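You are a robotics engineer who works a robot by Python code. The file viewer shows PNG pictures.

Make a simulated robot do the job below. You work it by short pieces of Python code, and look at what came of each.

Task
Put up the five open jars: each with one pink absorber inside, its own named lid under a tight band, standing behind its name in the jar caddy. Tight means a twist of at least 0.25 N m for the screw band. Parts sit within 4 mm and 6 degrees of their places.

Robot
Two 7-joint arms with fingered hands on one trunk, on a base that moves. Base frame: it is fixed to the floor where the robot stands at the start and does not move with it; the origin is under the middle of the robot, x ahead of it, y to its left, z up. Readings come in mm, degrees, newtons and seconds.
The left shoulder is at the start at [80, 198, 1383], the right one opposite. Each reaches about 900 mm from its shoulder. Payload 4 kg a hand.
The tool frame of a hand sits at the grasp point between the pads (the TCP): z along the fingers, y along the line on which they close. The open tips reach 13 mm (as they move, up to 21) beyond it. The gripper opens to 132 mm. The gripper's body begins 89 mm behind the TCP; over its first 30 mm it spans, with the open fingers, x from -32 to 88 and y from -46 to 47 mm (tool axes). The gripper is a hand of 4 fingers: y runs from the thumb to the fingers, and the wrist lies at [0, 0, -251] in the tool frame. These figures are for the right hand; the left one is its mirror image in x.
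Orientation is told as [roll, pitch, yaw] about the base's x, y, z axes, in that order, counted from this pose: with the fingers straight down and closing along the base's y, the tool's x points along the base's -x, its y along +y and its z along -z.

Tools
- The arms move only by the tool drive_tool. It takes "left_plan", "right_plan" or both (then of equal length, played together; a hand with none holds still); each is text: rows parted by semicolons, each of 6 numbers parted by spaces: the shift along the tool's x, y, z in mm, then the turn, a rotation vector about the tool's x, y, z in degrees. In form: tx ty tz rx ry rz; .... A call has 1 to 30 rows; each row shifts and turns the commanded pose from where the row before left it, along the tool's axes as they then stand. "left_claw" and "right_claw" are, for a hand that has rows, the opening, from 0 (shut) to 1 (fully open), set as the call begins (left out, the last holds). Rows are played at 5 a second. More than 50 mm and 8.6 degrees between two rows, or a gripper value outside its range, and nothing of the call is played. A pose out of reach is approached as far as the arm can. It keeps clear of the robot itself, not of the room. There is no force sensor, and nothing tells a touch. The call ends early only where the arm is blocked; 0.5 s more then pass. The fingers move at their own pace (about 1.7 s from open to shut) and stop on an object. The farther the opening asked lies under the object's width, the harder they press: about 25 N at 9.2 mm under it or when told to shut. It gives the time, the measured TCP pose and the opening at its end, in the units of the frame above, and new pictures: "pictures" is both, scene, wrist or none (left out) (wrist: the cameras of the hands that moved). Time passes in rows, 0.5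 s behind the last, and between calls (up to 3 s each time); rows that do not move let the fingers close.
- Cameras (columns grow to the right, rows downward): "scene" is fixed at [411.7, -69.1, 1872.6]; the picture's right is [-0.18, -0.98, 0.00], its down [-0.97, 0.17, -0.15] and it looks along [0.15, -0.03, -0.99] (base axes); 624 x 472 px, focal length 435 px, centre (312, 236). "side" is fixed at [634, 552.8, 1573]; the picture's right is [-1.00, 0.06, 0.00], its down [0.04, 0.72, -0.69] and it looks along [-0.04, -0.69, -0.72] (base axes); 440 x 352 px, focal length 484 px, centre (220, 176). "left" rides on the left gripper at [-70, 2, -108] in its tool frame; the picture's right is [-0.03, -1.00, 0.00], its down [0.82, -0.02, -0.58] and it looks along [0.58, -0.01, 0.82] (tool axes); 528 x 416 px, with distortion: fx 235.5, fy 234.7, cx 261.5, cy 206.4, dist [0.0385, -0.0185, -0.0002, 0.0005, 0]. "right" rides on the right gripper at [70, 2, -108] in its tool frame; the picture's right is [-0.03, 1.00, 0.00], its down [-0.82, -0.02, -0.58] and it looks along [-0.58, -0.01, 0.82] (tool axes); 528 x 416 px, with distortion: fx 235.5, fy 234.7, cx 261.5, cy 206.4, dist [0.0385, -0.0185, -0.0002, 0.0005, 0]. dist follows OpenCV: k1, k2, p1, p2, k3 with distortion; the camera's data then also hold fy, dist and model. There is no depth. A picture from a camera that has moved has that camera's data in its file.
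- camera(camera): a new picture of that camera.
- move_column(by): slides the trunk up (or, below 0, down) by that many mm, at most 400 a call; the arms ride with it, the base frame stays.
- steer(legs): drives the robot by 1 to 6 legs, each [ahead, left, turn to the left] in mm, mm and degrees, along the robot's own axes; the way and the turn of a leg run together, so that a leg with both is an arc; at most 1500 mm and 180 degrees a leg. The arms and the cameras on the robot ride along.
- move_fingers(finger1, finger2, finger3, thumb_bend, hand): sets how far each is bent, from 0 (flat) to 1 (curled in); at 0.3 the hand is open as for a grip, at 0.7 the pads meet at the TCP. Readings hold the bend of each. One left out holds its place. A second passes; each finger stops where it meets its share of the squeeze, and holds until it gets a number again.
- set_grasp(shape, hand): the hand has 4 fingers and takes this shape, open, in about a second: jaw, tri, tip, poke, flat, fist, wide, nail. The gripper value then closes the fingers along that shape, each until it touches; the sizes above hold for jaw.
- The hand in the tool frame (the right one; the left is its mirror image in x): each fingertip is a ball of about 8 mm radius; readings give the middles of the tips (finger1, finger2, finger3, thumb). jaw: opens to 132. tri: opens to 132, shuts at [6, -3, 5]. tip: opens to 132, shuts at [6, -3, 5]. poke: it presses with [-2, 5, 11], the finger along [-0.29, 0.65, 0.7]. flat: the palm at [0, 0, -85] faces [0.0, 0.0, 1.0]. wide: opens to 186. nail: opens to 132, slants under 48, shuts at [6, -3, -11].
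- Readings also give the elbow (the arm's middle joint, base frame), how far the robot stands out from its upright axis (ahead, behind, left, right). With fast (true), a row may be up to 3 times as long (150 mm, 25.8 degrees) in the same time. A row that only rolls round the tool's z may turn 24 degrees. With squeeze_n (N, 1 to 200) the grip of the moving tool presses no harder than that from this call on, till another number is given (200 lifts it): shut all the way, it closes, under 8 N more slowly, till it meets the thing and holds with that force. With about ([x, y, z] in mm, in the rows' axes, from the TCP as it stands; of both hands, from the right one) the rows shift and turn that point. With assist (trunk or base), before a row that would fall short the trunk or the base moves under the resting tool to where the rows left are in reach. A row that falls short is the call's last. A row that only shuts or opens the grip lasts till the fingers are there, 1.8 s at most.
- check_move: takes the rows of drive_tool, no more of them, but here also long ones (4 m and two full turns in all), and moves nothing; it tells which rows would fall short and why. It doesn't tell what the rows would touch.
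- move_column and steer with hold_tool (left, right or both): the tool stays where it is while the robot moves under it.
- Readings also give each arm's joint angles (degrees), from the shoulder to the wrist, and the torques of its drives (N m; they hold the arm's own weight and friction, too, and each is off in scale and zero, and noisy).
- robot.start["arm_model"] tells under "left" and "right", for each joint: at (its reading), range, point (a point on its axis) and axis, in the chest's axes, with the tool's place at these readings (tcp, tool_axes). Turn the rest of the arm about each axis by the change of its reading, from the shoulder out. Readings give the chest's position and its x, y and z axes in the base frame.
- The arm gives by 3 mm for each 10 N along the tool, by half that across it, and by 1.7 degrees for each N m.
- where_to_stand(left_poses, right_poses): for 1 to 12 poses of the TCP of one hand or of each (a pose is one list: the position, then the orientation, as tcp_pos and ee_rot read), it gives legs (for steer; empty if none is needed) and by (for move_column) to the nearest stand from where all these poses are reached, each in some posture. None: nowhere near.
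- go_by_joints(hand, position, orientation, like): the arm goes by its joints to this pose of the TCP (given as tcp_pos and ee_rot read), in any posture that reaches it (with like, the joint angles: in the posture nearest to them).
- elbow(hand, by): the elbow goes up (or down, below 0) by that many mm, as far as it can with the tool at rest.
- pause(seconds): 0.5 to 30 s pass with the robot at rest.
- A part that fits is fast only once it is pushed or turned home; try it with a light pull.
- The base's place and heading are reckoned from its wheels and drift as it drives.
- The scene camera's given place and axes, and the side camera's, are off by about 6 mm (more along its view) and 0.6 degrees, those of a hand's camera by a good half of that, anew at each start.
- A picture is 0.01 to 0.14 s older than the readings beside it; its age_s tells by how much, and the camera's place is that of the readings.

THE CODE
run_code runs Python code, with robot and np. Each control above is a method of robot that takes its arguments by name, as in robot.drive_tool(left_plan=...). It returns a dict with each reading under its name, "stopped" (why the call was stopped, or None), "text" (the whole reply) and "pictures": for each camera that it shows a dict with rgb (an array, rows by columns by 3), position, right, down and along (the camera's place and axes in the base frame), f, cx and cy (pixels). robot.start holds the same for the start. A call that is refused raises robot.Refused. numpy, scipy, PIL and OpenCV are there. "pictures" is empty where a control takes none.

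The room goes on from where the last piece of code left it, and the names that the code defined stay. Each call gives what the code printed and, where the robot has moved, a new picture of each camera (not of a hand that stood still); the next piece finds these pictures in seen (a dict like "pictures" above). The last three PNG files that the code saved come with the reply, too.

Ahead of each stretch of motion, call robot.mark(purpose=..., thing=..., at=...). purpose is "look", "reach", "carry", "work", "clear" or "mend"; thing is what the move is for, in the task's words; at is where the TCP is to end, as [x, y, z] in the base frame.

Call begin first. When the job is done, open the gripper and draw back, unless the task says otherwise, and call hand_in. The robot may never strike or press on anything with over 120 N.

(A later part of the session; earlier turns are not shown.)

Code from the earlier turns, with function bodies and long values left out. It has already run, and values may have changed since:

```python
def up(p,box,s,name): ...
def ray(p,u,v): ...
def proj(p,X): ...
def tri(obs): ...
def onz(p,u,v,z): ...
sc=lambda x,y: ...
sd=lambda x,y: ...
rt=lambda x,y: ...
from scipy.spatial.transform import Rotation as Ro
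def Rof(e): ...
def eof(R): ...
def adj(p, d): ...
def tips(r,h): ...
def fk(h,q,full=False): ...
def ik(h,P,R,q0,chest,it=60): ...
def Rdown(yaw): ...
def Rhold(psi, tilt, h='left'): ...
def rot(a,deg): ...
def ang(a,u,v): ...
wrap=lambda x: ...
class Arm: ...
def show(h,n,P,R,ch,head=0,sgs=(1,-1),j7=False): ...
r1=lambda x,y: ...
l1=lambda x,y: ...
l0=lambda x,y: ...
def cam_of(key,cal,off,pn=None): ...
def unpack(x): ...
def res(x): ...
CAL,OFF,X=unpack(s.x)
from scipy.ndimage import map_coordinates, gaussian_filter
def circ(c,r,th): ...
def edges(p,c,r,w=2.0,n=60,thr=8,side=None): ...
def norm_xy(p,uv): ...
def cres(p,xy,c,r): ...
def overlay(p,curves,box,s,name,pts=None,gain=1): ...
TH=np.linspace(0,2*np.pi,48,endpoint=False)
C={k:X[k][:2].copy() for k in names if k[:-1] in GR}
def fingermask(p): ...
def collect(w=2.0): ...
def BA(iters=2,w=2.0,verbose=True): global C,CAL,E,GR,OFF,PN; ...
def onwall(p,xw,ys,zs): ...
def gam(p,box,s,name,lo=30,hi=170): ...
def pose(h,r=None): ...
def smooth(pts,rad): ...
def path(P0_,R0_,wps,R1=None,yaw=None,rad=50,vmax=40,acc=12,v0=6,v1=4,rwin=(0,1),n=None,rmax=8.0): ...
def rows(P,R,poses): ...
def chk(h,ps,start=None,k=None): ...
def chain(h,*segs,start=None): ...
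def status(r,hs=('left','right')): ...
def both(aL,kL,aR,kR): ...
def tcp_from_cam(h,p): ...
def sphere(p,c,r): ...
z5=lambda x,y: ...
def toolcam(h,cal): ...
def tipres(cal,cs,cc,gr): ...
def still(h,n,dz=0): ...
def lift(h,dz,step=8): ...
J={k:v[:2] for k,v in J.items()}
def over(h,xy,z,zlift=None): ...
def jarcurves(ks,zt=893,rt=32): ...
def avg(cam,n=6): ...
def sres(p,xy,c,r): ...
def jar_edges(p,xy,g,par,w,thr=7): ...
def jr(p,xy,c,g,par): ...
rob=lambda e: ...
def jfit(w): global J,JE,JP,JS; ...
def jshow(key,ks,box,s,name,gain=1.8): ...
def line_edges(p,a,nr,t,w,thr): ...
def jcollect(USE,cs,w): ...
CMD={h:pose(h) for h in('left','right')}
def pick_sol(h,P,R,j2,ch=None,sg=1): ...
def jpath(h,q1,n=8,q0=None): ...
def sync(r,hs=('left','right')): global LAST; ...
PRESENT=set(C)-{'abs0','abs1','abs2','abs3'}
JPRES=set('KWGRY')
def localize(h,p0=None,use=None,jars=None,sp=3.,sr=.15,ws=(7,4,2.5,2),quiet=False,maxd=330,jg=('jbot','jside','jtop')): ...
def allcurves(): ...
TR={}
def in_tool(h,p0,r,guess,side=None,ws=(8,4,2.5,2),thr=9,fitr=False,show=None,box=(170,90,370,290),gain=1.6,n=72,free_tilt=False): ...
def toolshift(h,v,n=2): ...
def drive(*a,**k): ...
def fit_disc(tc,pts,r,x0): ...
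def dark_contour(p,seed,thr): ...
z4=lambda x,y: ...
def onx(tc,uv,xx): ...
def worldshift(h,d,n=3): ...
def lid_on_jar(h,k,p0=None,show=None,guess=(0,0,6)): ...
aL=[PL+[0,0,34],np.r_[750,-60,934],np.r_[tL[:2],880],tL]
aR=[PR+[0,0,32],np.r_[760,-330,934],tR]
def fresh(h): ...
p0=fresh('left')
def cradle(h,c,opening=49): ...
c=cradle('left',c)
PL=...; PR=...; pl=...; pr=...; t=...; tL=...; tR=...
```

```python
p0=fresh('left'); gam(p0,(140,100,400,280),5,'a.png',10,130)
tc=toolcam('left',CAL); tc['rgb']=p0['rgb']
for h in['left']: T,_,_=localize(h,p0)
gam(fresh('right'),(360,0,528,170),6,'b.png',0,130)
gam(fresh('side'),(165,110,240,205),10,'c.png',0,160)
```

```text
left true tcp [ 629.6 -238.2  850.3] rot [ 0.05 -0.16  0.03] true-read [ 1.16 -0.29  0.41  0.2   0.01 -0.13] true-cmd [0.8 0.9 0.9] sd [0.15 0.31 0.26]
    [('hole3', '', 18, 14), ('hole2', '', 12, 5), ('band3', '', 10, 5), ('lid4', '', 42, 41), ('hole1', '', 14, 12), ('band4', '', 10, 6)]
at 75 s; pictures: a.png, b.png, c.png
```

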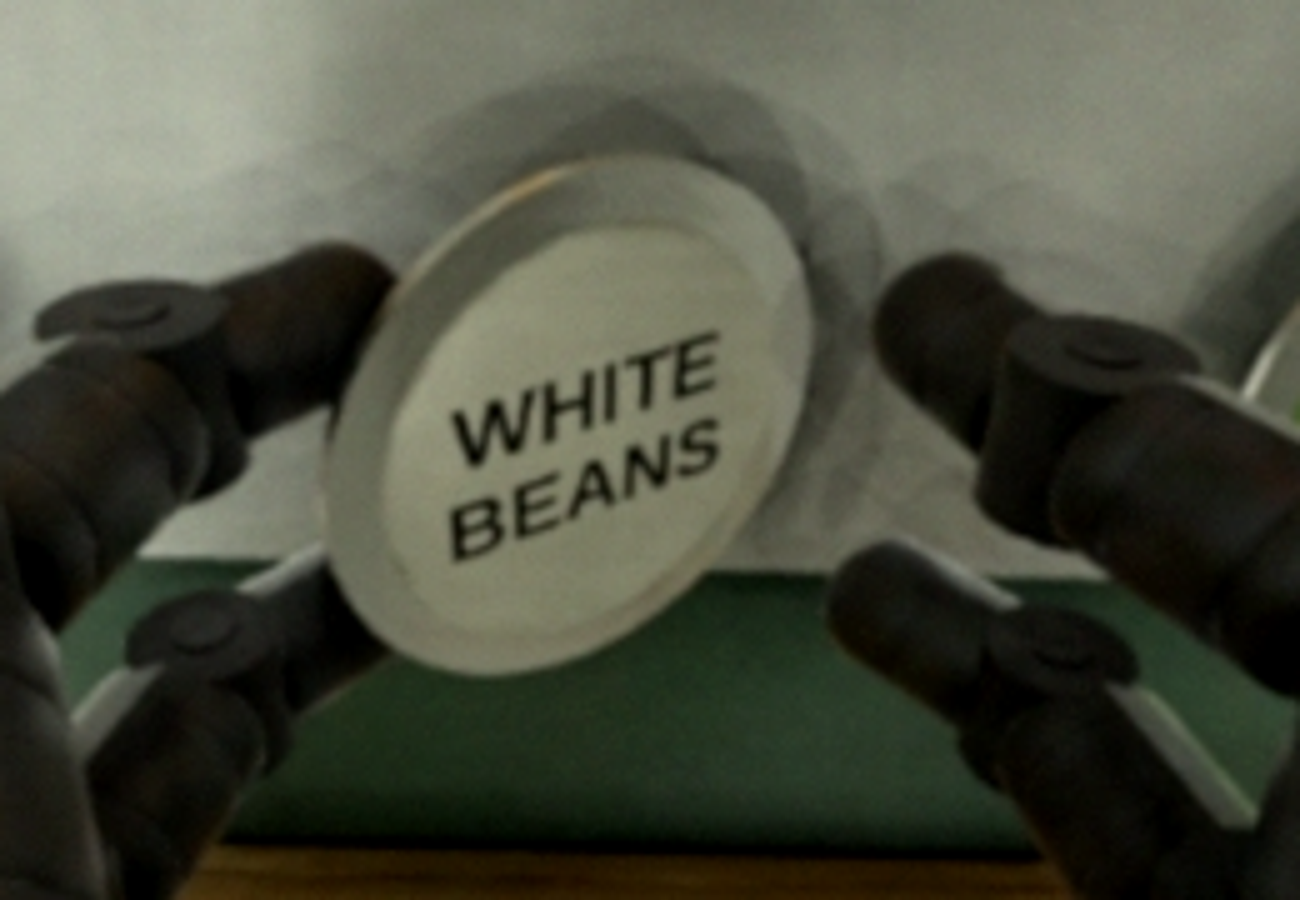

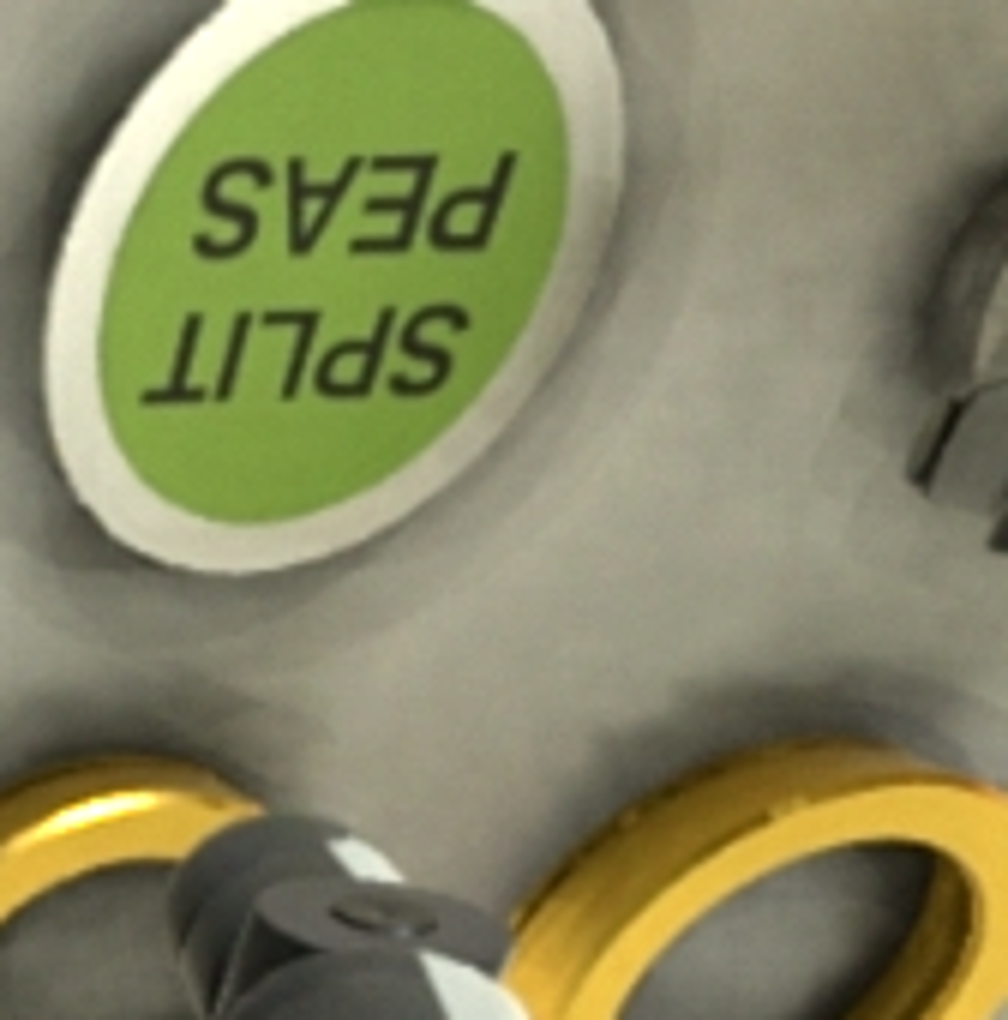

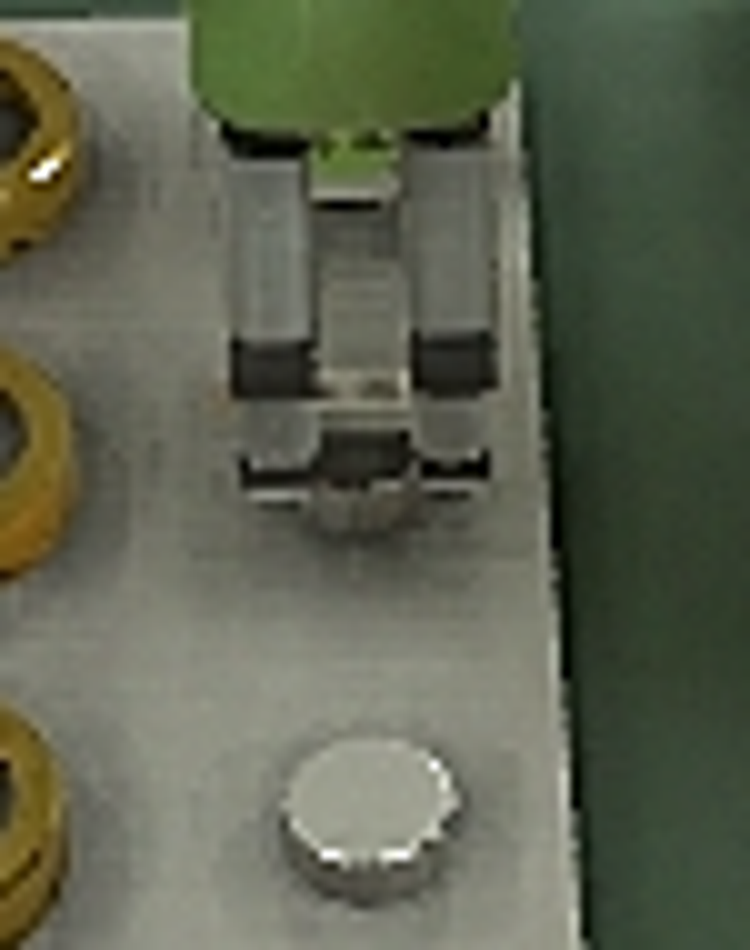

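```python
z5b=lambda x,y:(140+x/5-.5,100+y/5-.5)
pts=[z5b(*q) for q in[(640,155),(740,180),(800,250),(813,330),(790,440),(720,560),(610,648),(490,677),(390,648),(335,570),(325,480),(400,280),(500,200)]]
for x0 in([0,5,10,-35,0],[0,3,13,-30,0]):
    x,e=fit_disc(tc,pts,32.6,np.array(x0,float)); print(x.round(1),round(e,2))
for uv in[(945,320),(890,600),(340,305)]: print(onx(tc,z5b(*uv),-18),onx(tc,z5b(*uv),18))
```

```text
[ -1.7   4.3   8.4 -34.   -0.7] 0.19
[ -1.7   4.3   8.4 -34.   -0.7] 0.19
[-18.  -32.3   8. ] [ 18.  -58.1  87.5]
[-18.  -16.9 -40.5] [ 18.  -32.1   5.7]
[-18.   31.4   7.7] [18.  49.6 87.1]
at 75 s; pictures: none, as the robot has not moved
```

```python
robot.mark(purpose="mend",thing="WHITE BEANS lid",at=[*C['lid3'].tolist(),820])
P,R=CMD['left']
r=drive([(P+[0.8,0,z],R) for z in(-6,-13,-20,-26,-30,-30.5)],lc=63,squeeze_n=10)
```

```text
t 76.7 stopped None chest [195.5, -158.3, 1343.0]
  left [629.7, -239.2, 822.8] [-0.1, -0.1, 0.2] err [0.2, -0.1, 3.9] [-0.1, -0.1, 0.2] w 62.1 
    q [-37.9, 4.7, 31.7, 62.7, 137.7, 122.5, -94.2] tq [0.07, 10.81, 7.22, 5.47, 0.13, -0.47, -0.19] 
    tips [[-18.8, 38.8, 4.5], [17.8, 39.4, 5.0], [17.9, -39.6, 4.8], [-19.3, -39.1, 4.7]]
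at 77 s; pictures: scene, left, side
```

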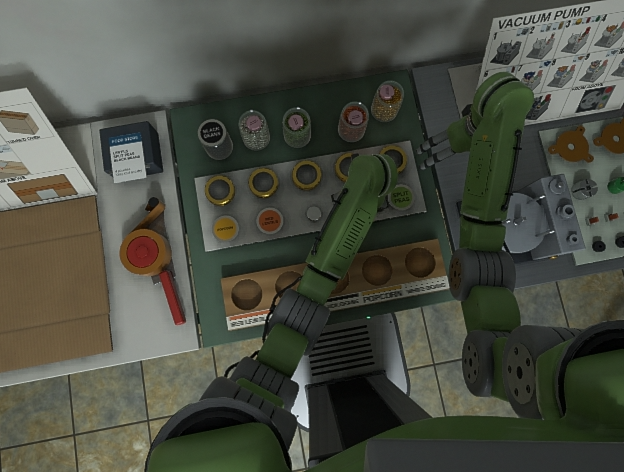

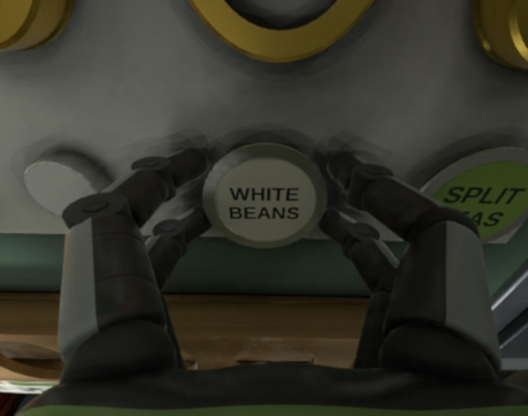

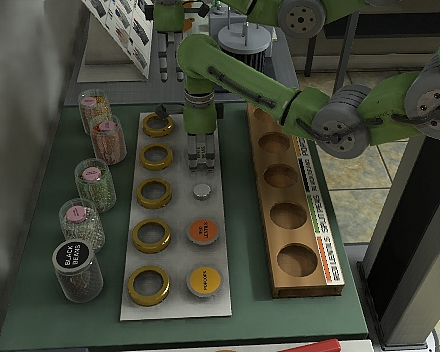

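```python
p0=fresh('left'); c=in_tool('left',p0,26.7,[1,0,-4],thr=5,ws=(5,3,2,2))
P,R=CMD['left']; d=R@np.array([c[0],c[1],0])+[0,0,4.2]
robot.mark(purpose="reach",thing="WHITE BEANS lid",at=[*C['lid3'].tolist(),823])
r=drive([(P+d,R)]*5,lc=45.5,squeeze_n=10,pictures='wrist')
c=in_tool('left',r['pictures']['left'],26.7,[0,0,-4],thr=5,ws=(5,3,2,2),free_tilt=True)
```

```text
left in tool [ 0.92  0.82 -3.97] tilt [-0.  0.] pts 72 62
t 78.2 stopped None chest [196.0, -158.3, 1342.8]
  left [627.6, -238.1, 824.2] [-0.1, 0.0, 0.2] err [-1.0, 0.1, 1.1] [-0.1, -0.0, 0.2] w 33.0 
    q [-37.9, 4.0, 32.2, 63.2, 137.3, 123.1, -94.4] tq [-0.14, 12.43, 9.42, 6.94, 0.01, -0.25, -0.3] 
    tips [[-18.1, 21.6, 4.1], [17.1, 22.4, 3.4], [18.3, -22.0, 4.5], [-17.9, -22.7, 5.0]]
left in tool [ -5.86   2.1  -11.46] tilt [3.8 5. ] pts 26 17
at 78 s; pictures: scene, left, side
```

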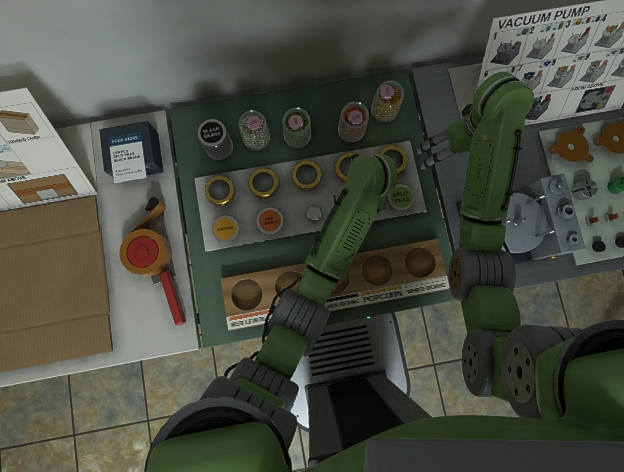

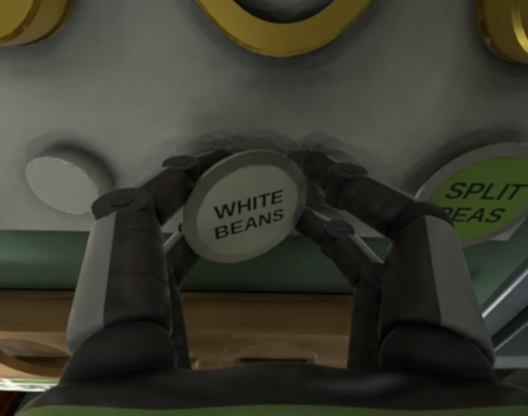

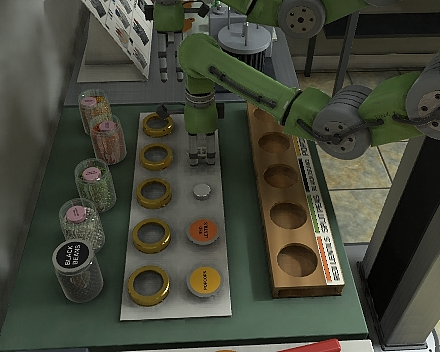

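```python
p0=fresh('left'); gam(p0,(140,100,400,280),5,'a.png',10,130); print(p0['age_s'])
r=robot.check_move(left_plan="0 0 0 0 0 0"); print(r['text']); print([k for k in r])
```

```text
0.024
every row is in reach
left fingertips at the last pose, as now bent (base frame): [[646.0, -209.0, 818.0], [610.0, -209.0, 817.0], [610.0, -269.0, 818.0], [646.0, -270.0, 819.0]]
['stopped', 'text', 'every row is in reach', 'left fingertips at the last pose, as now bent (base frame)', 'pictures']
at 79 s; pictures: scene, left, side, a.png
```

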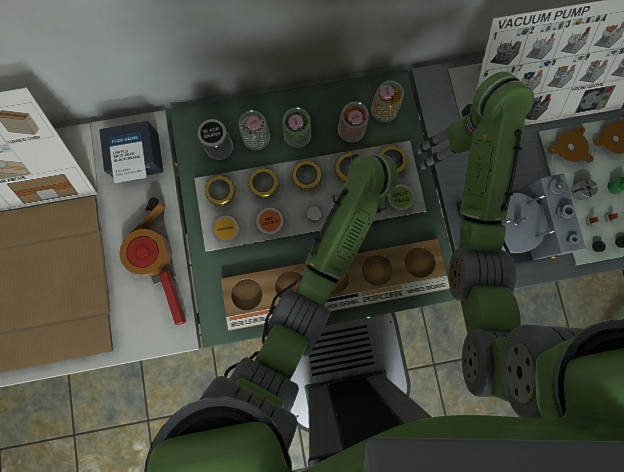

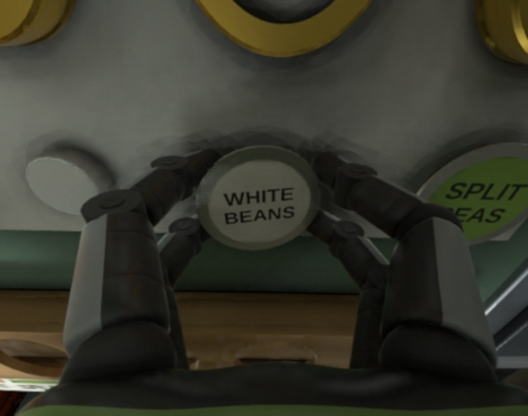

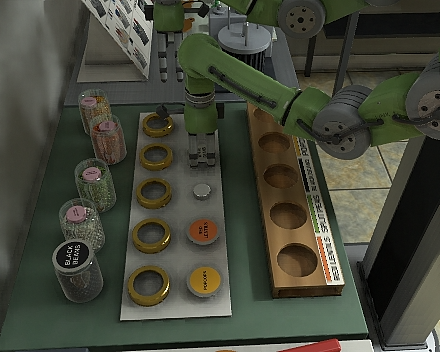

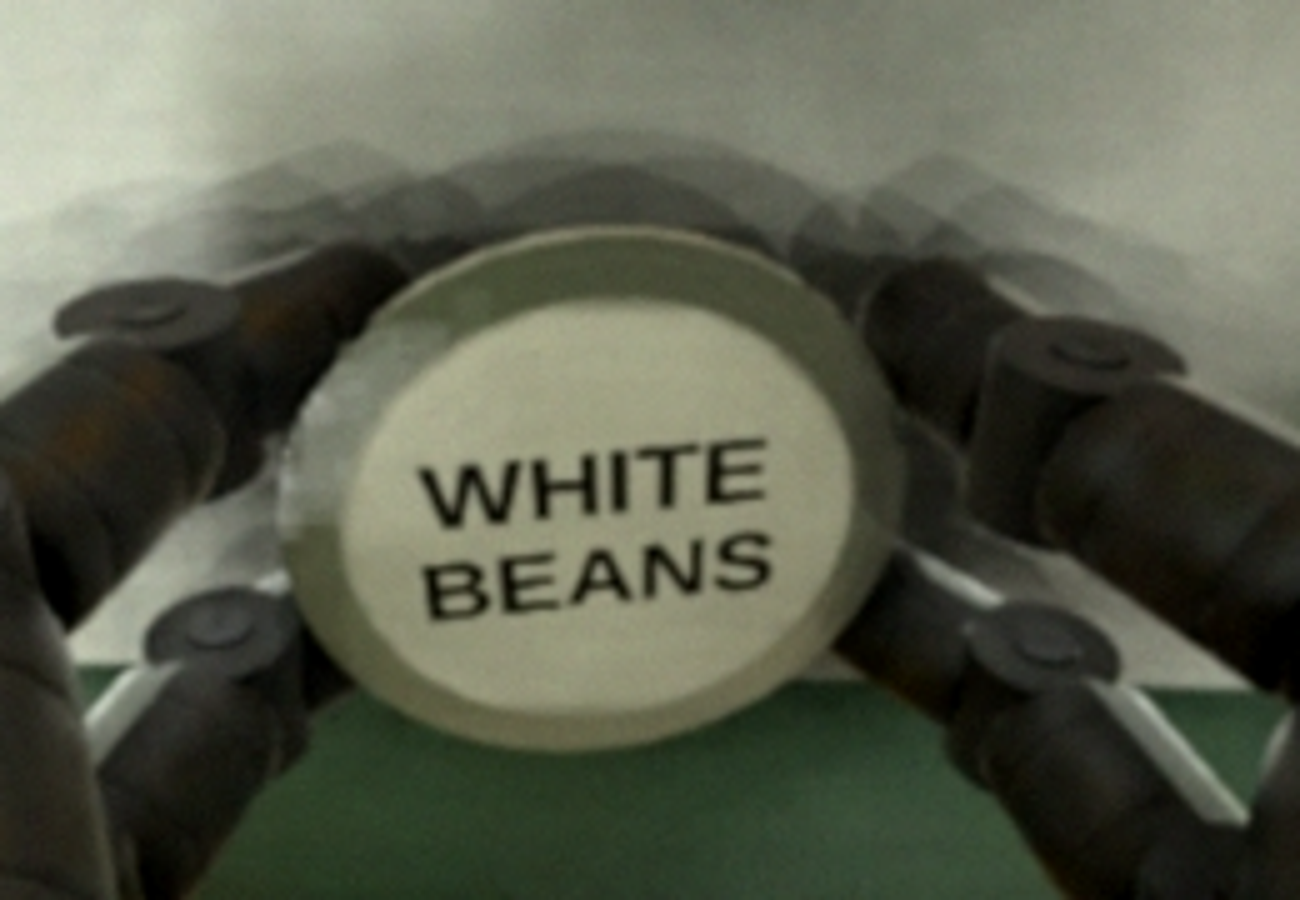

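```python
def disc_in_tool(h,p0,r,x0,ws=(6,4,2.5,2),thr=5,show=None,gain=2):
    tc=toolcam(h,CAL); tc['rgb']=p0['rgb']; x=np.array(x0,float); img=p0['rgb'].astype(float); th=np.linspace(0,2*np.pi,72,endpoint=False)
    ring=lambda x,r,th:x[:3]+Ro.from_rotvec(np.radians([x[3],x[4],0])).apply(np.c_[r*np.cos(th),r*np.sin(th),0*th])
    for w in ws:
        a=proj(tc,ring(x,r,th)); t=proj(tc,ring(x,r,th+.01))-a; t/=np.linalg.norm(t,axis=1)[:,None]; nr=np.c_[t[:,1],-t[:,0]]; s=np.arange(-w-1,w+1.01,.25); pts=[]
        for i in range(72):
            pr=0
            for k in(-1,0,1):
                q=a[i]+k*t[i]+s[:,None]*nr[i]; pr=pr+np.stack([map_coordinates(img[...,j],[q[:,1],q[:,0]],order=1) for j in range(3)],1)/3
            g=np.linalg.norm(pr[6:]-pr[:-6],axis=1); j=g.argmax()
            if g[j]>thr and 0<j<len(g)-1: pts.append(a[i]+nr[i]*s[3:-3][j])
        x,e=fit_disc(tc,pts,r,x)
    print(h,'disc',x.round(1),'res',round(e,2),len(pts))
    if show: overlay(tc,[ring(x,r,TH)],(170,100,370,280),5,show,np.array(pts),gain)
    return x
tc=toolcam('left',CAL); pts=[z5b(*q) for q in[(620,298),(740,325),(825,400),(853,490),(825,590),(720,675),(570,713),(430,680),(350,590),(345,490),(400,390),(500,322)]]
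x,e=fit_disc(tc,pts,26.7,np.array([0,3,-6,-10,0.])); print(x.round(1),e)
x=disc_in_tool('left',p0,26.7,x,ws=(2.5,2),show='a.png')
```

```text
[ 0.1  3.5 -7.1 -8.2 -2.7] 0.1865062954329666
left disc [ 0.9  3.2 -6.1 -8.1 -1.4] res 0.16 72
at 79 s; pictures: a.png
```

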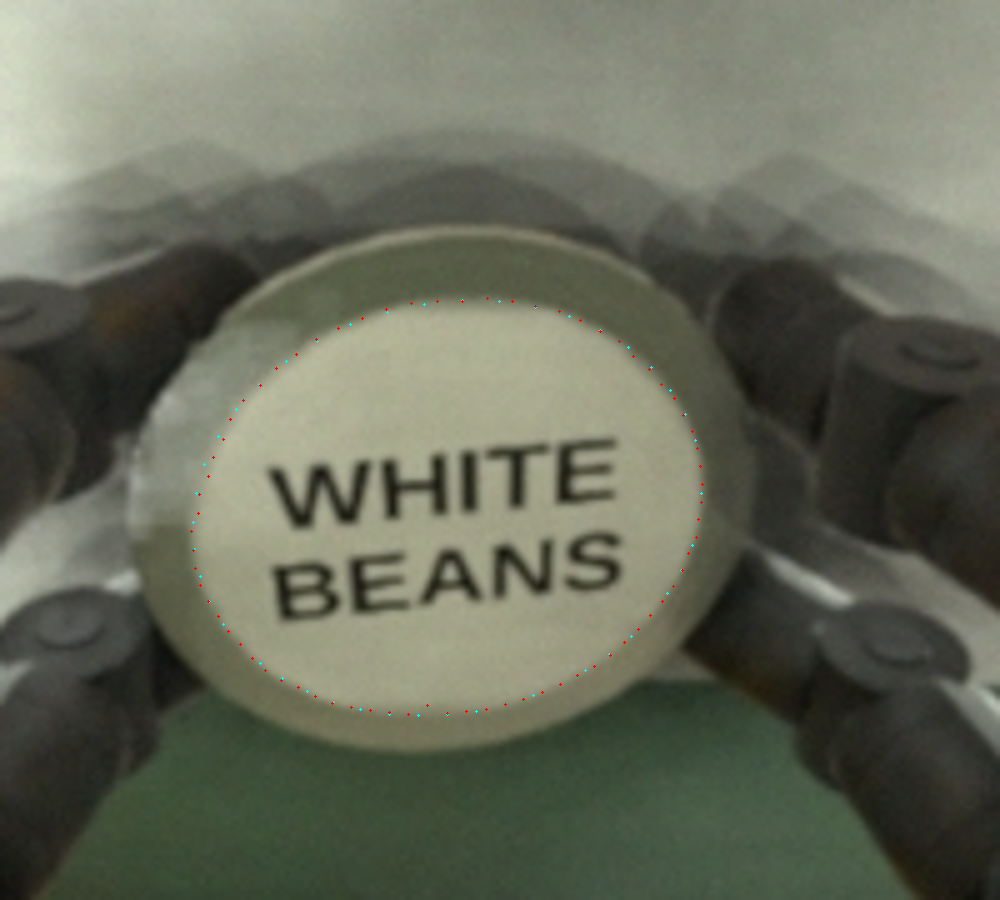

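```python
P,R=CMD['left']; d=np.array([0,2.6,-0.6])
robot.mark(purpose="carry",thing="WHITE BEANS lid",at=[*J['W'].tolist(),902])
r=drive([(P+d,R),(P+d,R)]+[(P+d+[0,0,z],R) for z in(2,5,9,14)],pictures='wrist')
x=disc_in_tool('left',r['pictures']['left'],26.7,[0.5,2,-5,-5,-1],ws=(5,3,2,2),show='a.png')
```

```text
t 80.1 stopped None chest [196.0, -158.3, 1342.8]
  left [629.8, -236.1, 836.1] [-0.1, 0.0, 0.2] err [1.2, -0.5, -0.4] [-0.1, -0.0, 0.2] w 44.1 
    q [-37.6, 3.2, 34.4, 63.7, 135.5, 126.2, -96.6] tq [-0.2, 13.03, 9.68, 7.1, 0.0, -0.19, -0.25] 
    tips [[-18.4, 30.5, 5.5], [17.1, 30.8, 5.0], [18.0, -29.4, 6.4], [-17.6, -31.5, 5.6]]
left disc [ 1.1  2.6 -6.2 -6.5 -0.9] res 0.09 72
at 80 s; pictures: scene, left, side, a.png
```

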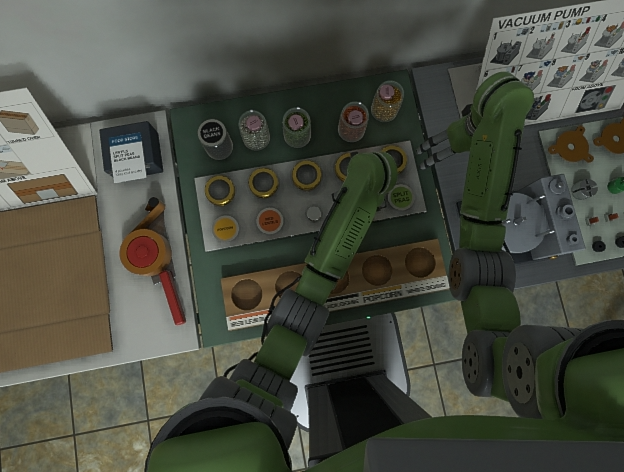

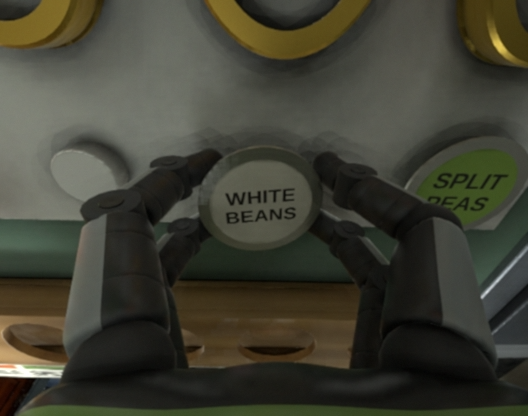

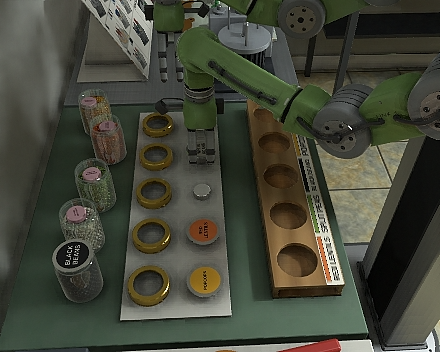

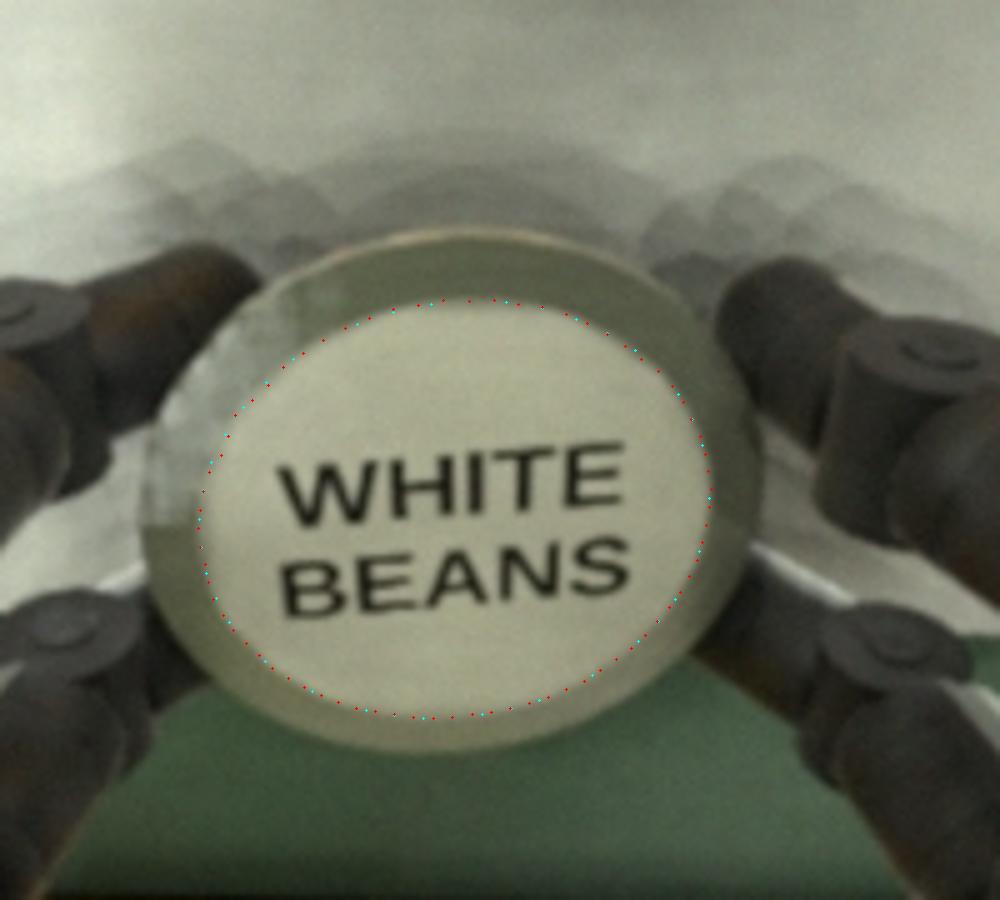

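```python
PL=CMD['left'][0]; PR=CMD['right'][0]
tL=np.r_[J['W'],914]; tR=np.r_[C['lid4'],824]
pl=path(*CMD['left'],[PL+[0,0,45],np.r_[J['W']+[-100,-60],934],np.r_[tL[:2],934],tL],vmax=27,acc=4,rad=[25,50,18],v0=4,v1=2.5,R1=Rdown(0))
pr=path(*CMD['right'],[np.r_[tR[:2],885],tR],vmax=28,acc=6,rad=[40],v0=4,v1=2.5,R1=Rdown(0)); pr=[CMD['right']]*(len(pl)-len(pr))+pr
print(len(pl),min(np.linalg.norm((a[0]-b[0])[:2]) for a,b in zip(pl,pr)))
t=robot.check_move(left_plan=rows(*CMD['left'],pl),right_plan=rows(*CMD['right'],pr))['text']; print(t.split('\n')[0])
robot.mark(purpose="carry",thing="WHITE BEANS lid",at=tL.tolist())
if 'every row' in t: r=drive(pl,pr,rc=70,squeeze_n=10)
```

```text
20 237.43737492174424
every row is in reach
t 85.2 stopped None chest [195.9, -159.6, 1343.1]
  left [855.3, -22.1, 914.3] [-0.2, 0.0, 0.2] err [-0.9, -0.8, 0.3] [-0.2, -0.0, 0.2] w 44.1 
    q [-5.8, 40.6, 21.8, 33.7, 140.3, 118.2, -123.7] tq [-0.28, 19.19, 11.16, 7.44, -0.02, -0.15, -0.26] 
    tips [[-18.4, 30.5, 5.5], [17.1, 30.8, 5.0], [18.0, -29.4, 6.4], [-17.6, -31.5, 5.6]]
  right [628.7, -348.7, 824.8] [0.1, 0.1, 0.0] err [-1.5, 0.3, 0.8] [0.1, 0.1, -0.0] w 70.2 
    q [-1.3, -10.9, 27.6, 89.1, 130.3, 134.1, 41.4] tq [0.13, 5.36, 7.94, 7.84, -0.01, -0.06, 0.02] 
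    tips [[18.0, 42.8, 5.2], [-17.0, 42.8, 4.5], [-18.2, -42.1, 5.2], [19.0, -44.4, 4.4]]
at 85 s; pictures: scene, right, left, side
```

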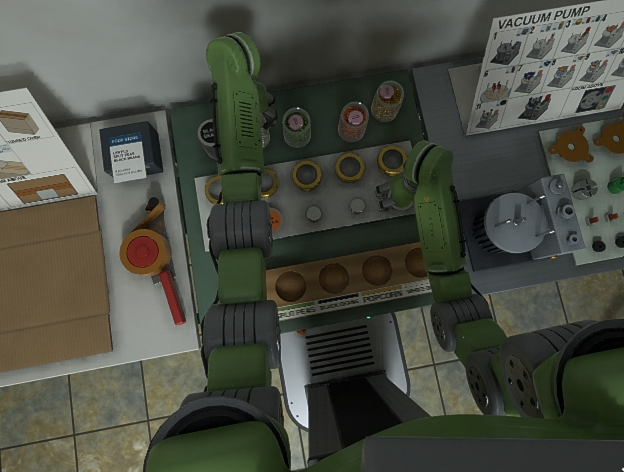

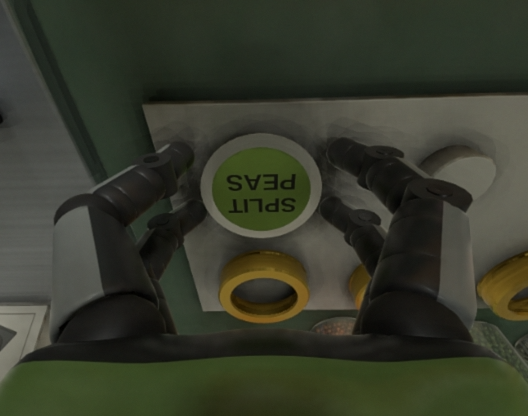

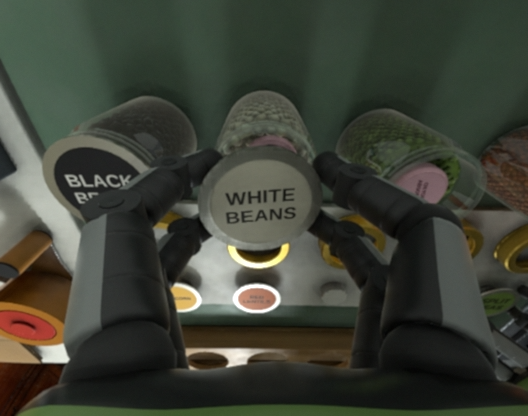

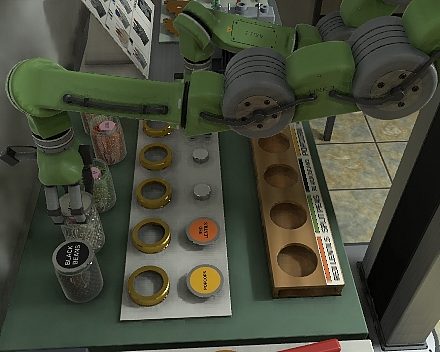

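```python
localize.__defaults__=tuple(('jbot','jside') if d==('jbot','jside','jtop') else d for d in localize.__defaults__)
p0=fresh('left'); TR['left'],p,e=localize('left',p0); x=disc_in_tool('left',p0,26.7,x,ws=(3,2))
p1=fresh('right'); c=in_tool('right',p1,26.7,[-1,0,-1.5],show='a.png',gain=2.2); TR['right'],p,e=localize('right',p1)
```

```text
left true tcp [855.3 -21.9 913.8] rot [-0.14 -0.02  0.12] true-read [ 0.8   0.74  0.42  0.03  0.03 -0.08] true-cmd [-0.9 -0.6 -0.2] sd [0.22 0.23 0.42]
    [('band2', '', 14, 7), ('band0', '', 8, 1), ('R', 'jbot', 9, 8), ('R', 'jside', 3, 3), ('G', 'jbot', 18, 18), ('G', 'jside', 12, 12), ('K', 'jbot', 20, 20), ('K', 'jside', 12, 12), ('W', 'jbot', 22, 22), ('W', 'jside', 24, 24)]
left disc [ 0.9  2.7 -6.  -6.4 -0.5] res 0.07 65
right in tool [-0.93 -0.49 -2.8 ] tilt [0. 0.] pts 72 72
right true tcp [ 629.3 -348.5  823.4] rot [ 0.1   0.04 -0.03] true-read [ 0.6   0.82 -0.64  0.   -0.08 -0.04] true-cmd [-1.   0.5 -0.6] sd [0.14 0.07 0.22]
    [('lid4', '', 60, 60), ('band2', '', 11, 11), ('band4', '', 27, 27)]
at 85 s; pictures: a.png
```

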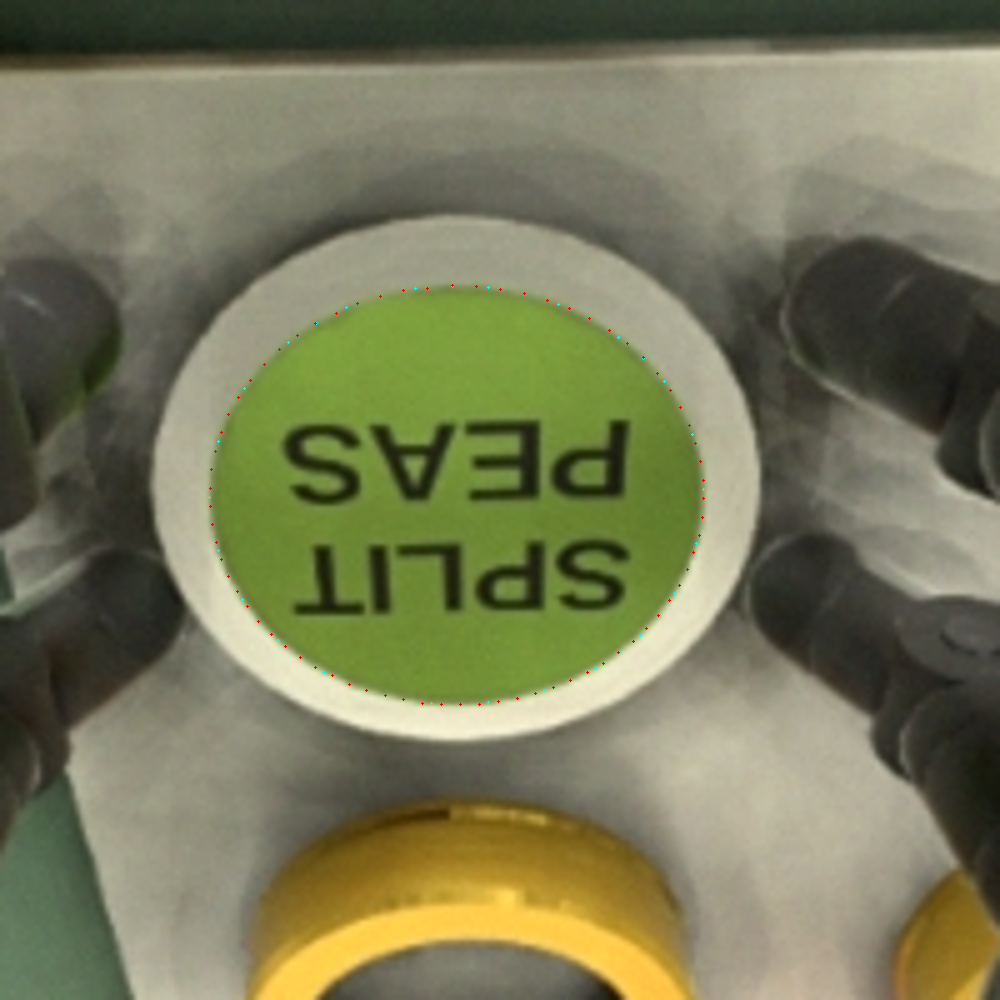

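```python
dL=np.r_[J['W']+[0.3,-0.5],905]-TR['left']; P,R=CMD['left']
pl=[(P+dL*f,R) for f in([.7,.7,.3],[1,1,.6],[1,1,.85],[1,1,1])]
r=drive(pl,toolshift('right',[c[0],c[1],0.3],2),rc=47,squeeze_n=2.5)
P,R=CMD['left']
r=drive([(P+[0,0,z],R) for z in(-1,-2.5,-4,-4)],lc=56,squeeze_n=2.5); print(r['right_grip_width'])
```

```text
t 86.5 stopped None chest [194.7, -159.3, 1343.3]
  left [857.8, -21.5, 908.5] [0.0, -0.4, 0.3] err [0.3, -0.2, 3.3] [0.0, -0.4, 0.3] w 44.7 
    q [-5.9, 41.8, 20.1, 33.1, 141.1, 116.1, -122.4] tq [-0.34, 15.41, 8.26, 4.92, 0.25, -0.18, -0.25] 
    tips [[-17.6, 29.5, 3.6], [17.1, 30.8, 5.0], [18.0, -29.4, 6.4], [-17.6, -31.5, 5.6]]
  right [629.2, -349.1, 825.1] [0.1, 0.1, 0.0] err [-2.0, 0.4, 1.4] [0.1, 0.1, -0.0] w 46.5 
    q [-1.2, -10.6, 27.5, 88.8, 130.3, 134.0, 41.4] tq [0.03, 5.61, 8.2, 7.85, -0.06, 0.01, 0.03] 
    tips [[17.4, 31.4, 5.2], [-19.0, 31.3, 4.3], [-17.5, -30.0, 5.6], [18.8, -30.7, 5.3]]
t 87.8 stopped None chest [194.1, -158.9, 1343.1]
  left [860.1, -22.5, 908.7] [0.6, -0.8, 0.1] err [2.6, -1.2, 7.5] [0.6, -0.8, 0.1] w 56.5 
    q [-6.1, 42.2, 19.5, 32.9, 141.1, 115.2, -121.9] tq [-0.53, 10.9, 5.03, 2.9, 0.52, 0.23, -0.15] 
    tips [[-18.2, 38.5, 5.5], [17.5, 38.1, 5.7], [18.3, -35.9, 4.9], [-18.6, -36.2, 5.7]]
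47.5
at 88 s; pictures: scene, right, left, side
```

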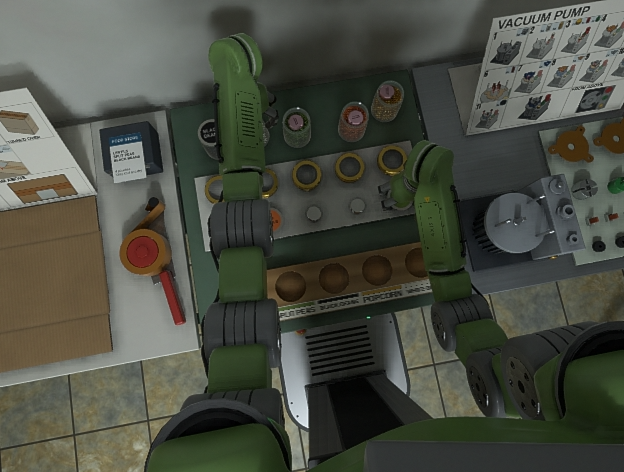

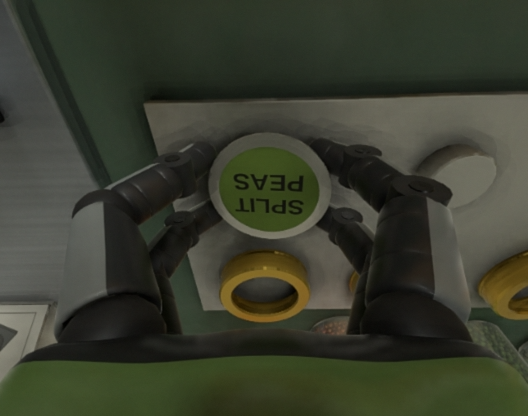

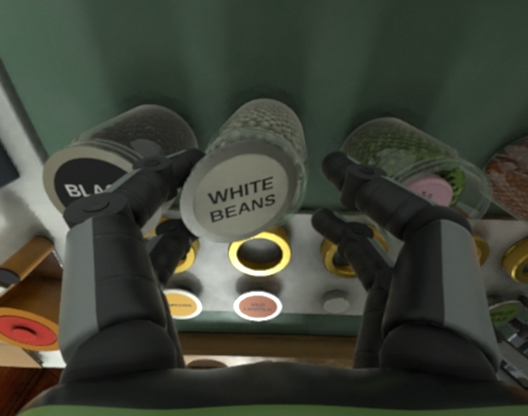

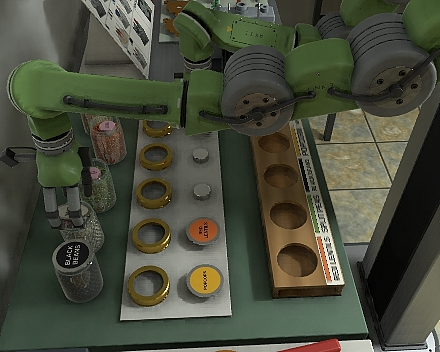

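```python
p0=fresh('left'); JPRES.discard('W'); T,p,e=localize('left',p0); JPRES.add('W')
overlay(p,allcurves(),(130,80,390,280),5,'a.png',None,1.6)
gam(fresh('side'),(30,150,130,280),9,'b.png',0,150)
p1=fresh('right'); x1=disc_in_tool('right',p1,26.7,[0,3,-4,-5,0],ws=(8,5,3,2),show='c.png',gain=2.2)
```

```text
left true tcp [859.4 -21.3 908.6] rot [ 0.57 -0.81  0.03] true-read [ 0.34  1.51  0.96  0.01  0.03 -0.05] true-cmd [ 2.  -0.   7.4] sd [0.22 0.37 0.42]
    [('band2', '', 14, 4), ('band0', '', 13, 8), ('band1', '', 26, 20), ('R', 'jbot', 8, 7), ('G', 'jbot', 16, 16), ('G', 'jside', 12, 12), ('K', 'jbot', 18, 18), ('K', 'jside', 12, 12)]
right disc [ 0.6  2.5 -8.5  0.2 -4.6] res 0.35 61
at 88 s; pictures: a.png, b.png, c.png
```

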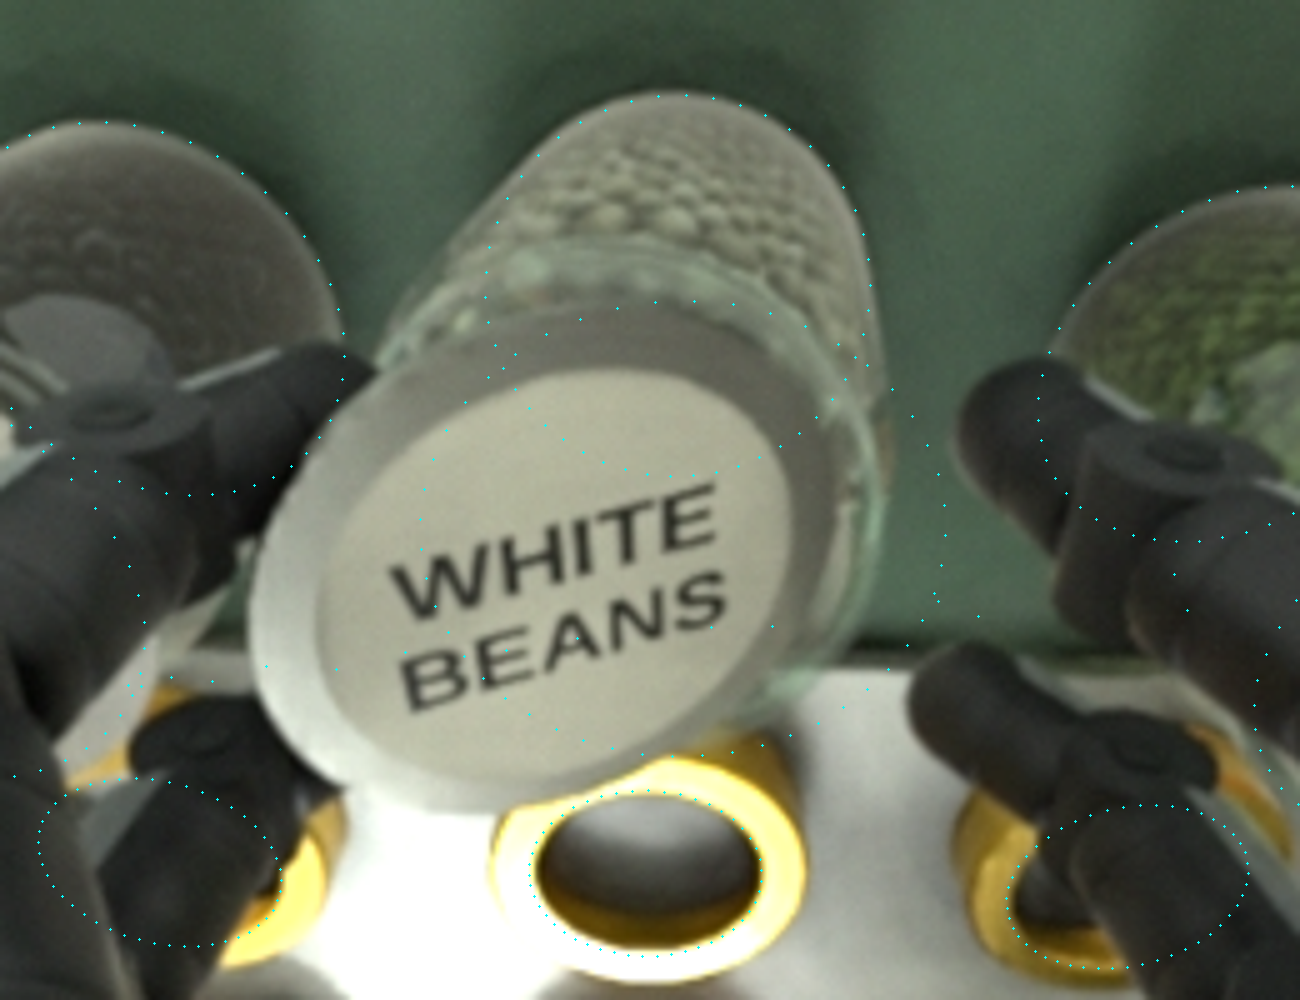

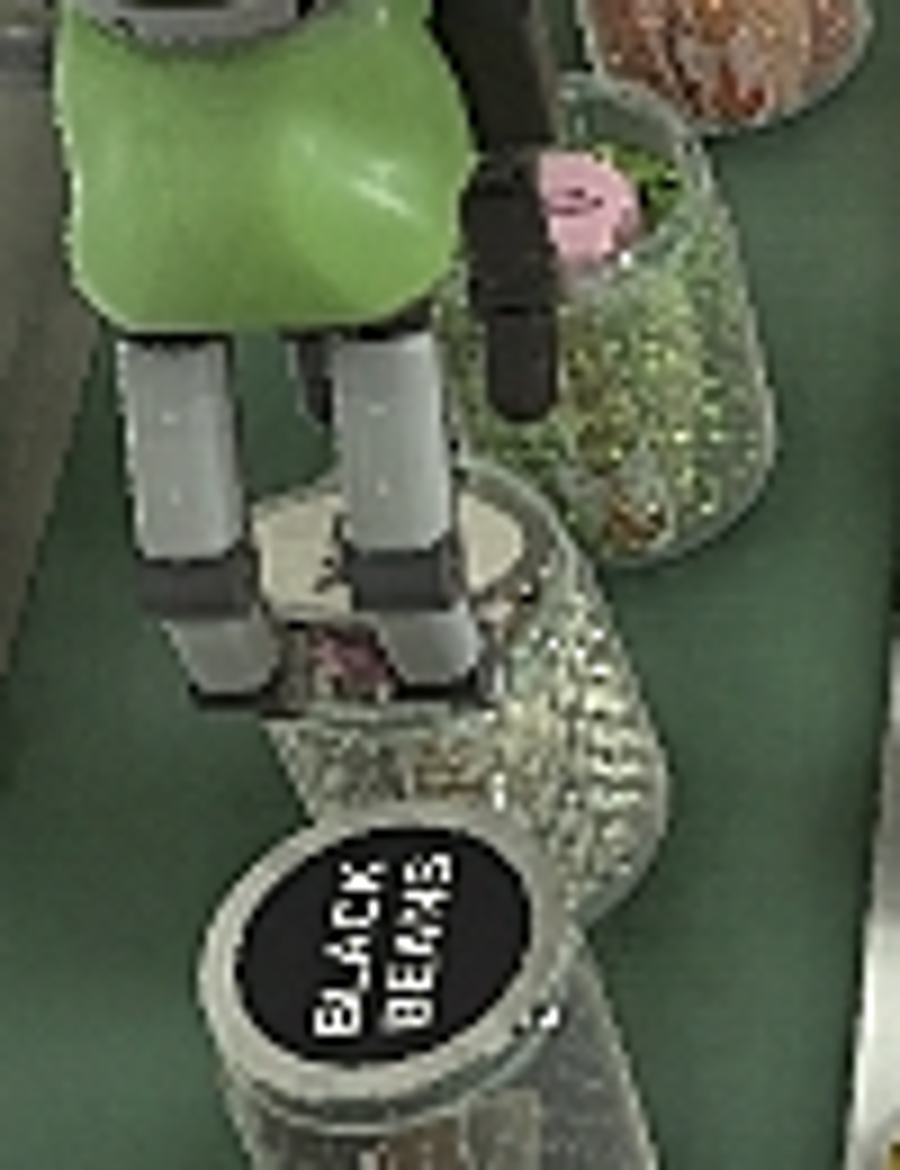

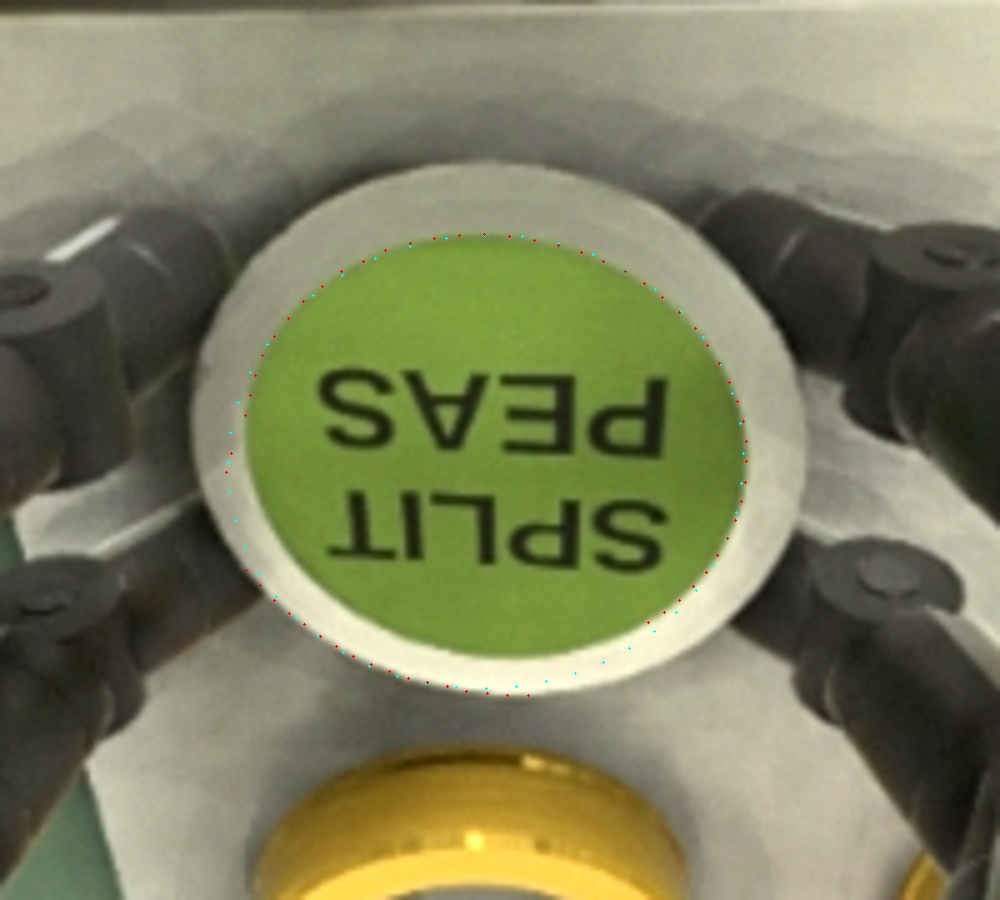

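```python
tc=toolcam('left',CAL); zz=lambda x,y:(130+x/5-.5,80+y/5-.5)
pts=[zz(*q) for q in[(620,368),(720,400),(780,480),(790,560),(745,660),(650,735),(520,778),(400,760),(330,690),(320,610),(370,500),(480,410)]]
x,e=fit_disc(tc,pts,26.7,np.array([0,10,0,-20,0.])); print(x.round(1),e)
x=disc_in_tool('left',p0,26.7,x,ws=(2,2))
robot.mark(purpose="mend",thing="white beans jar and its lid",at=[856,-28,908])
P,R=CMD['left']
r=drive([(P+d,R) for d in([0,-1.5,1],[0,-3,2.2],[-.3,-4.5,3.5],[-.6,-6,5],[-1,-6.8,6.5],[-1,-7,7.6])])
```

```text
[ -0.   12.   -1.5 -23.3  -6. ] 0.24108015400585003
left disc [ -0.5  12.3  -1.9 -23.5  -5.1] res 0.11 71
t 89.5 stopped None chest [196.6, -159.1, 1343.2]
  left [855.4, -27.0, 909.5] [-0.1, 0.0, 0.2] err [-1.1, 1.3, 0.7] [-0.1, -0.0, 0.2] w 55.7 
    q [-6.4, 41.8, 20.2, 33.1, 141.1, 116.6, -122.2] tq [-0.22, 18.79, 11.43, 7.12, 0.16, -0.09, -0.32] 
    tips [[-17.3, 39.6, 5.5], [16.9, 36.0, 4.7], [18.3, -35.9, 4.9], [-18.6, -36.2, 5.7]]
at 90 s; pictures: scene, left, side
```

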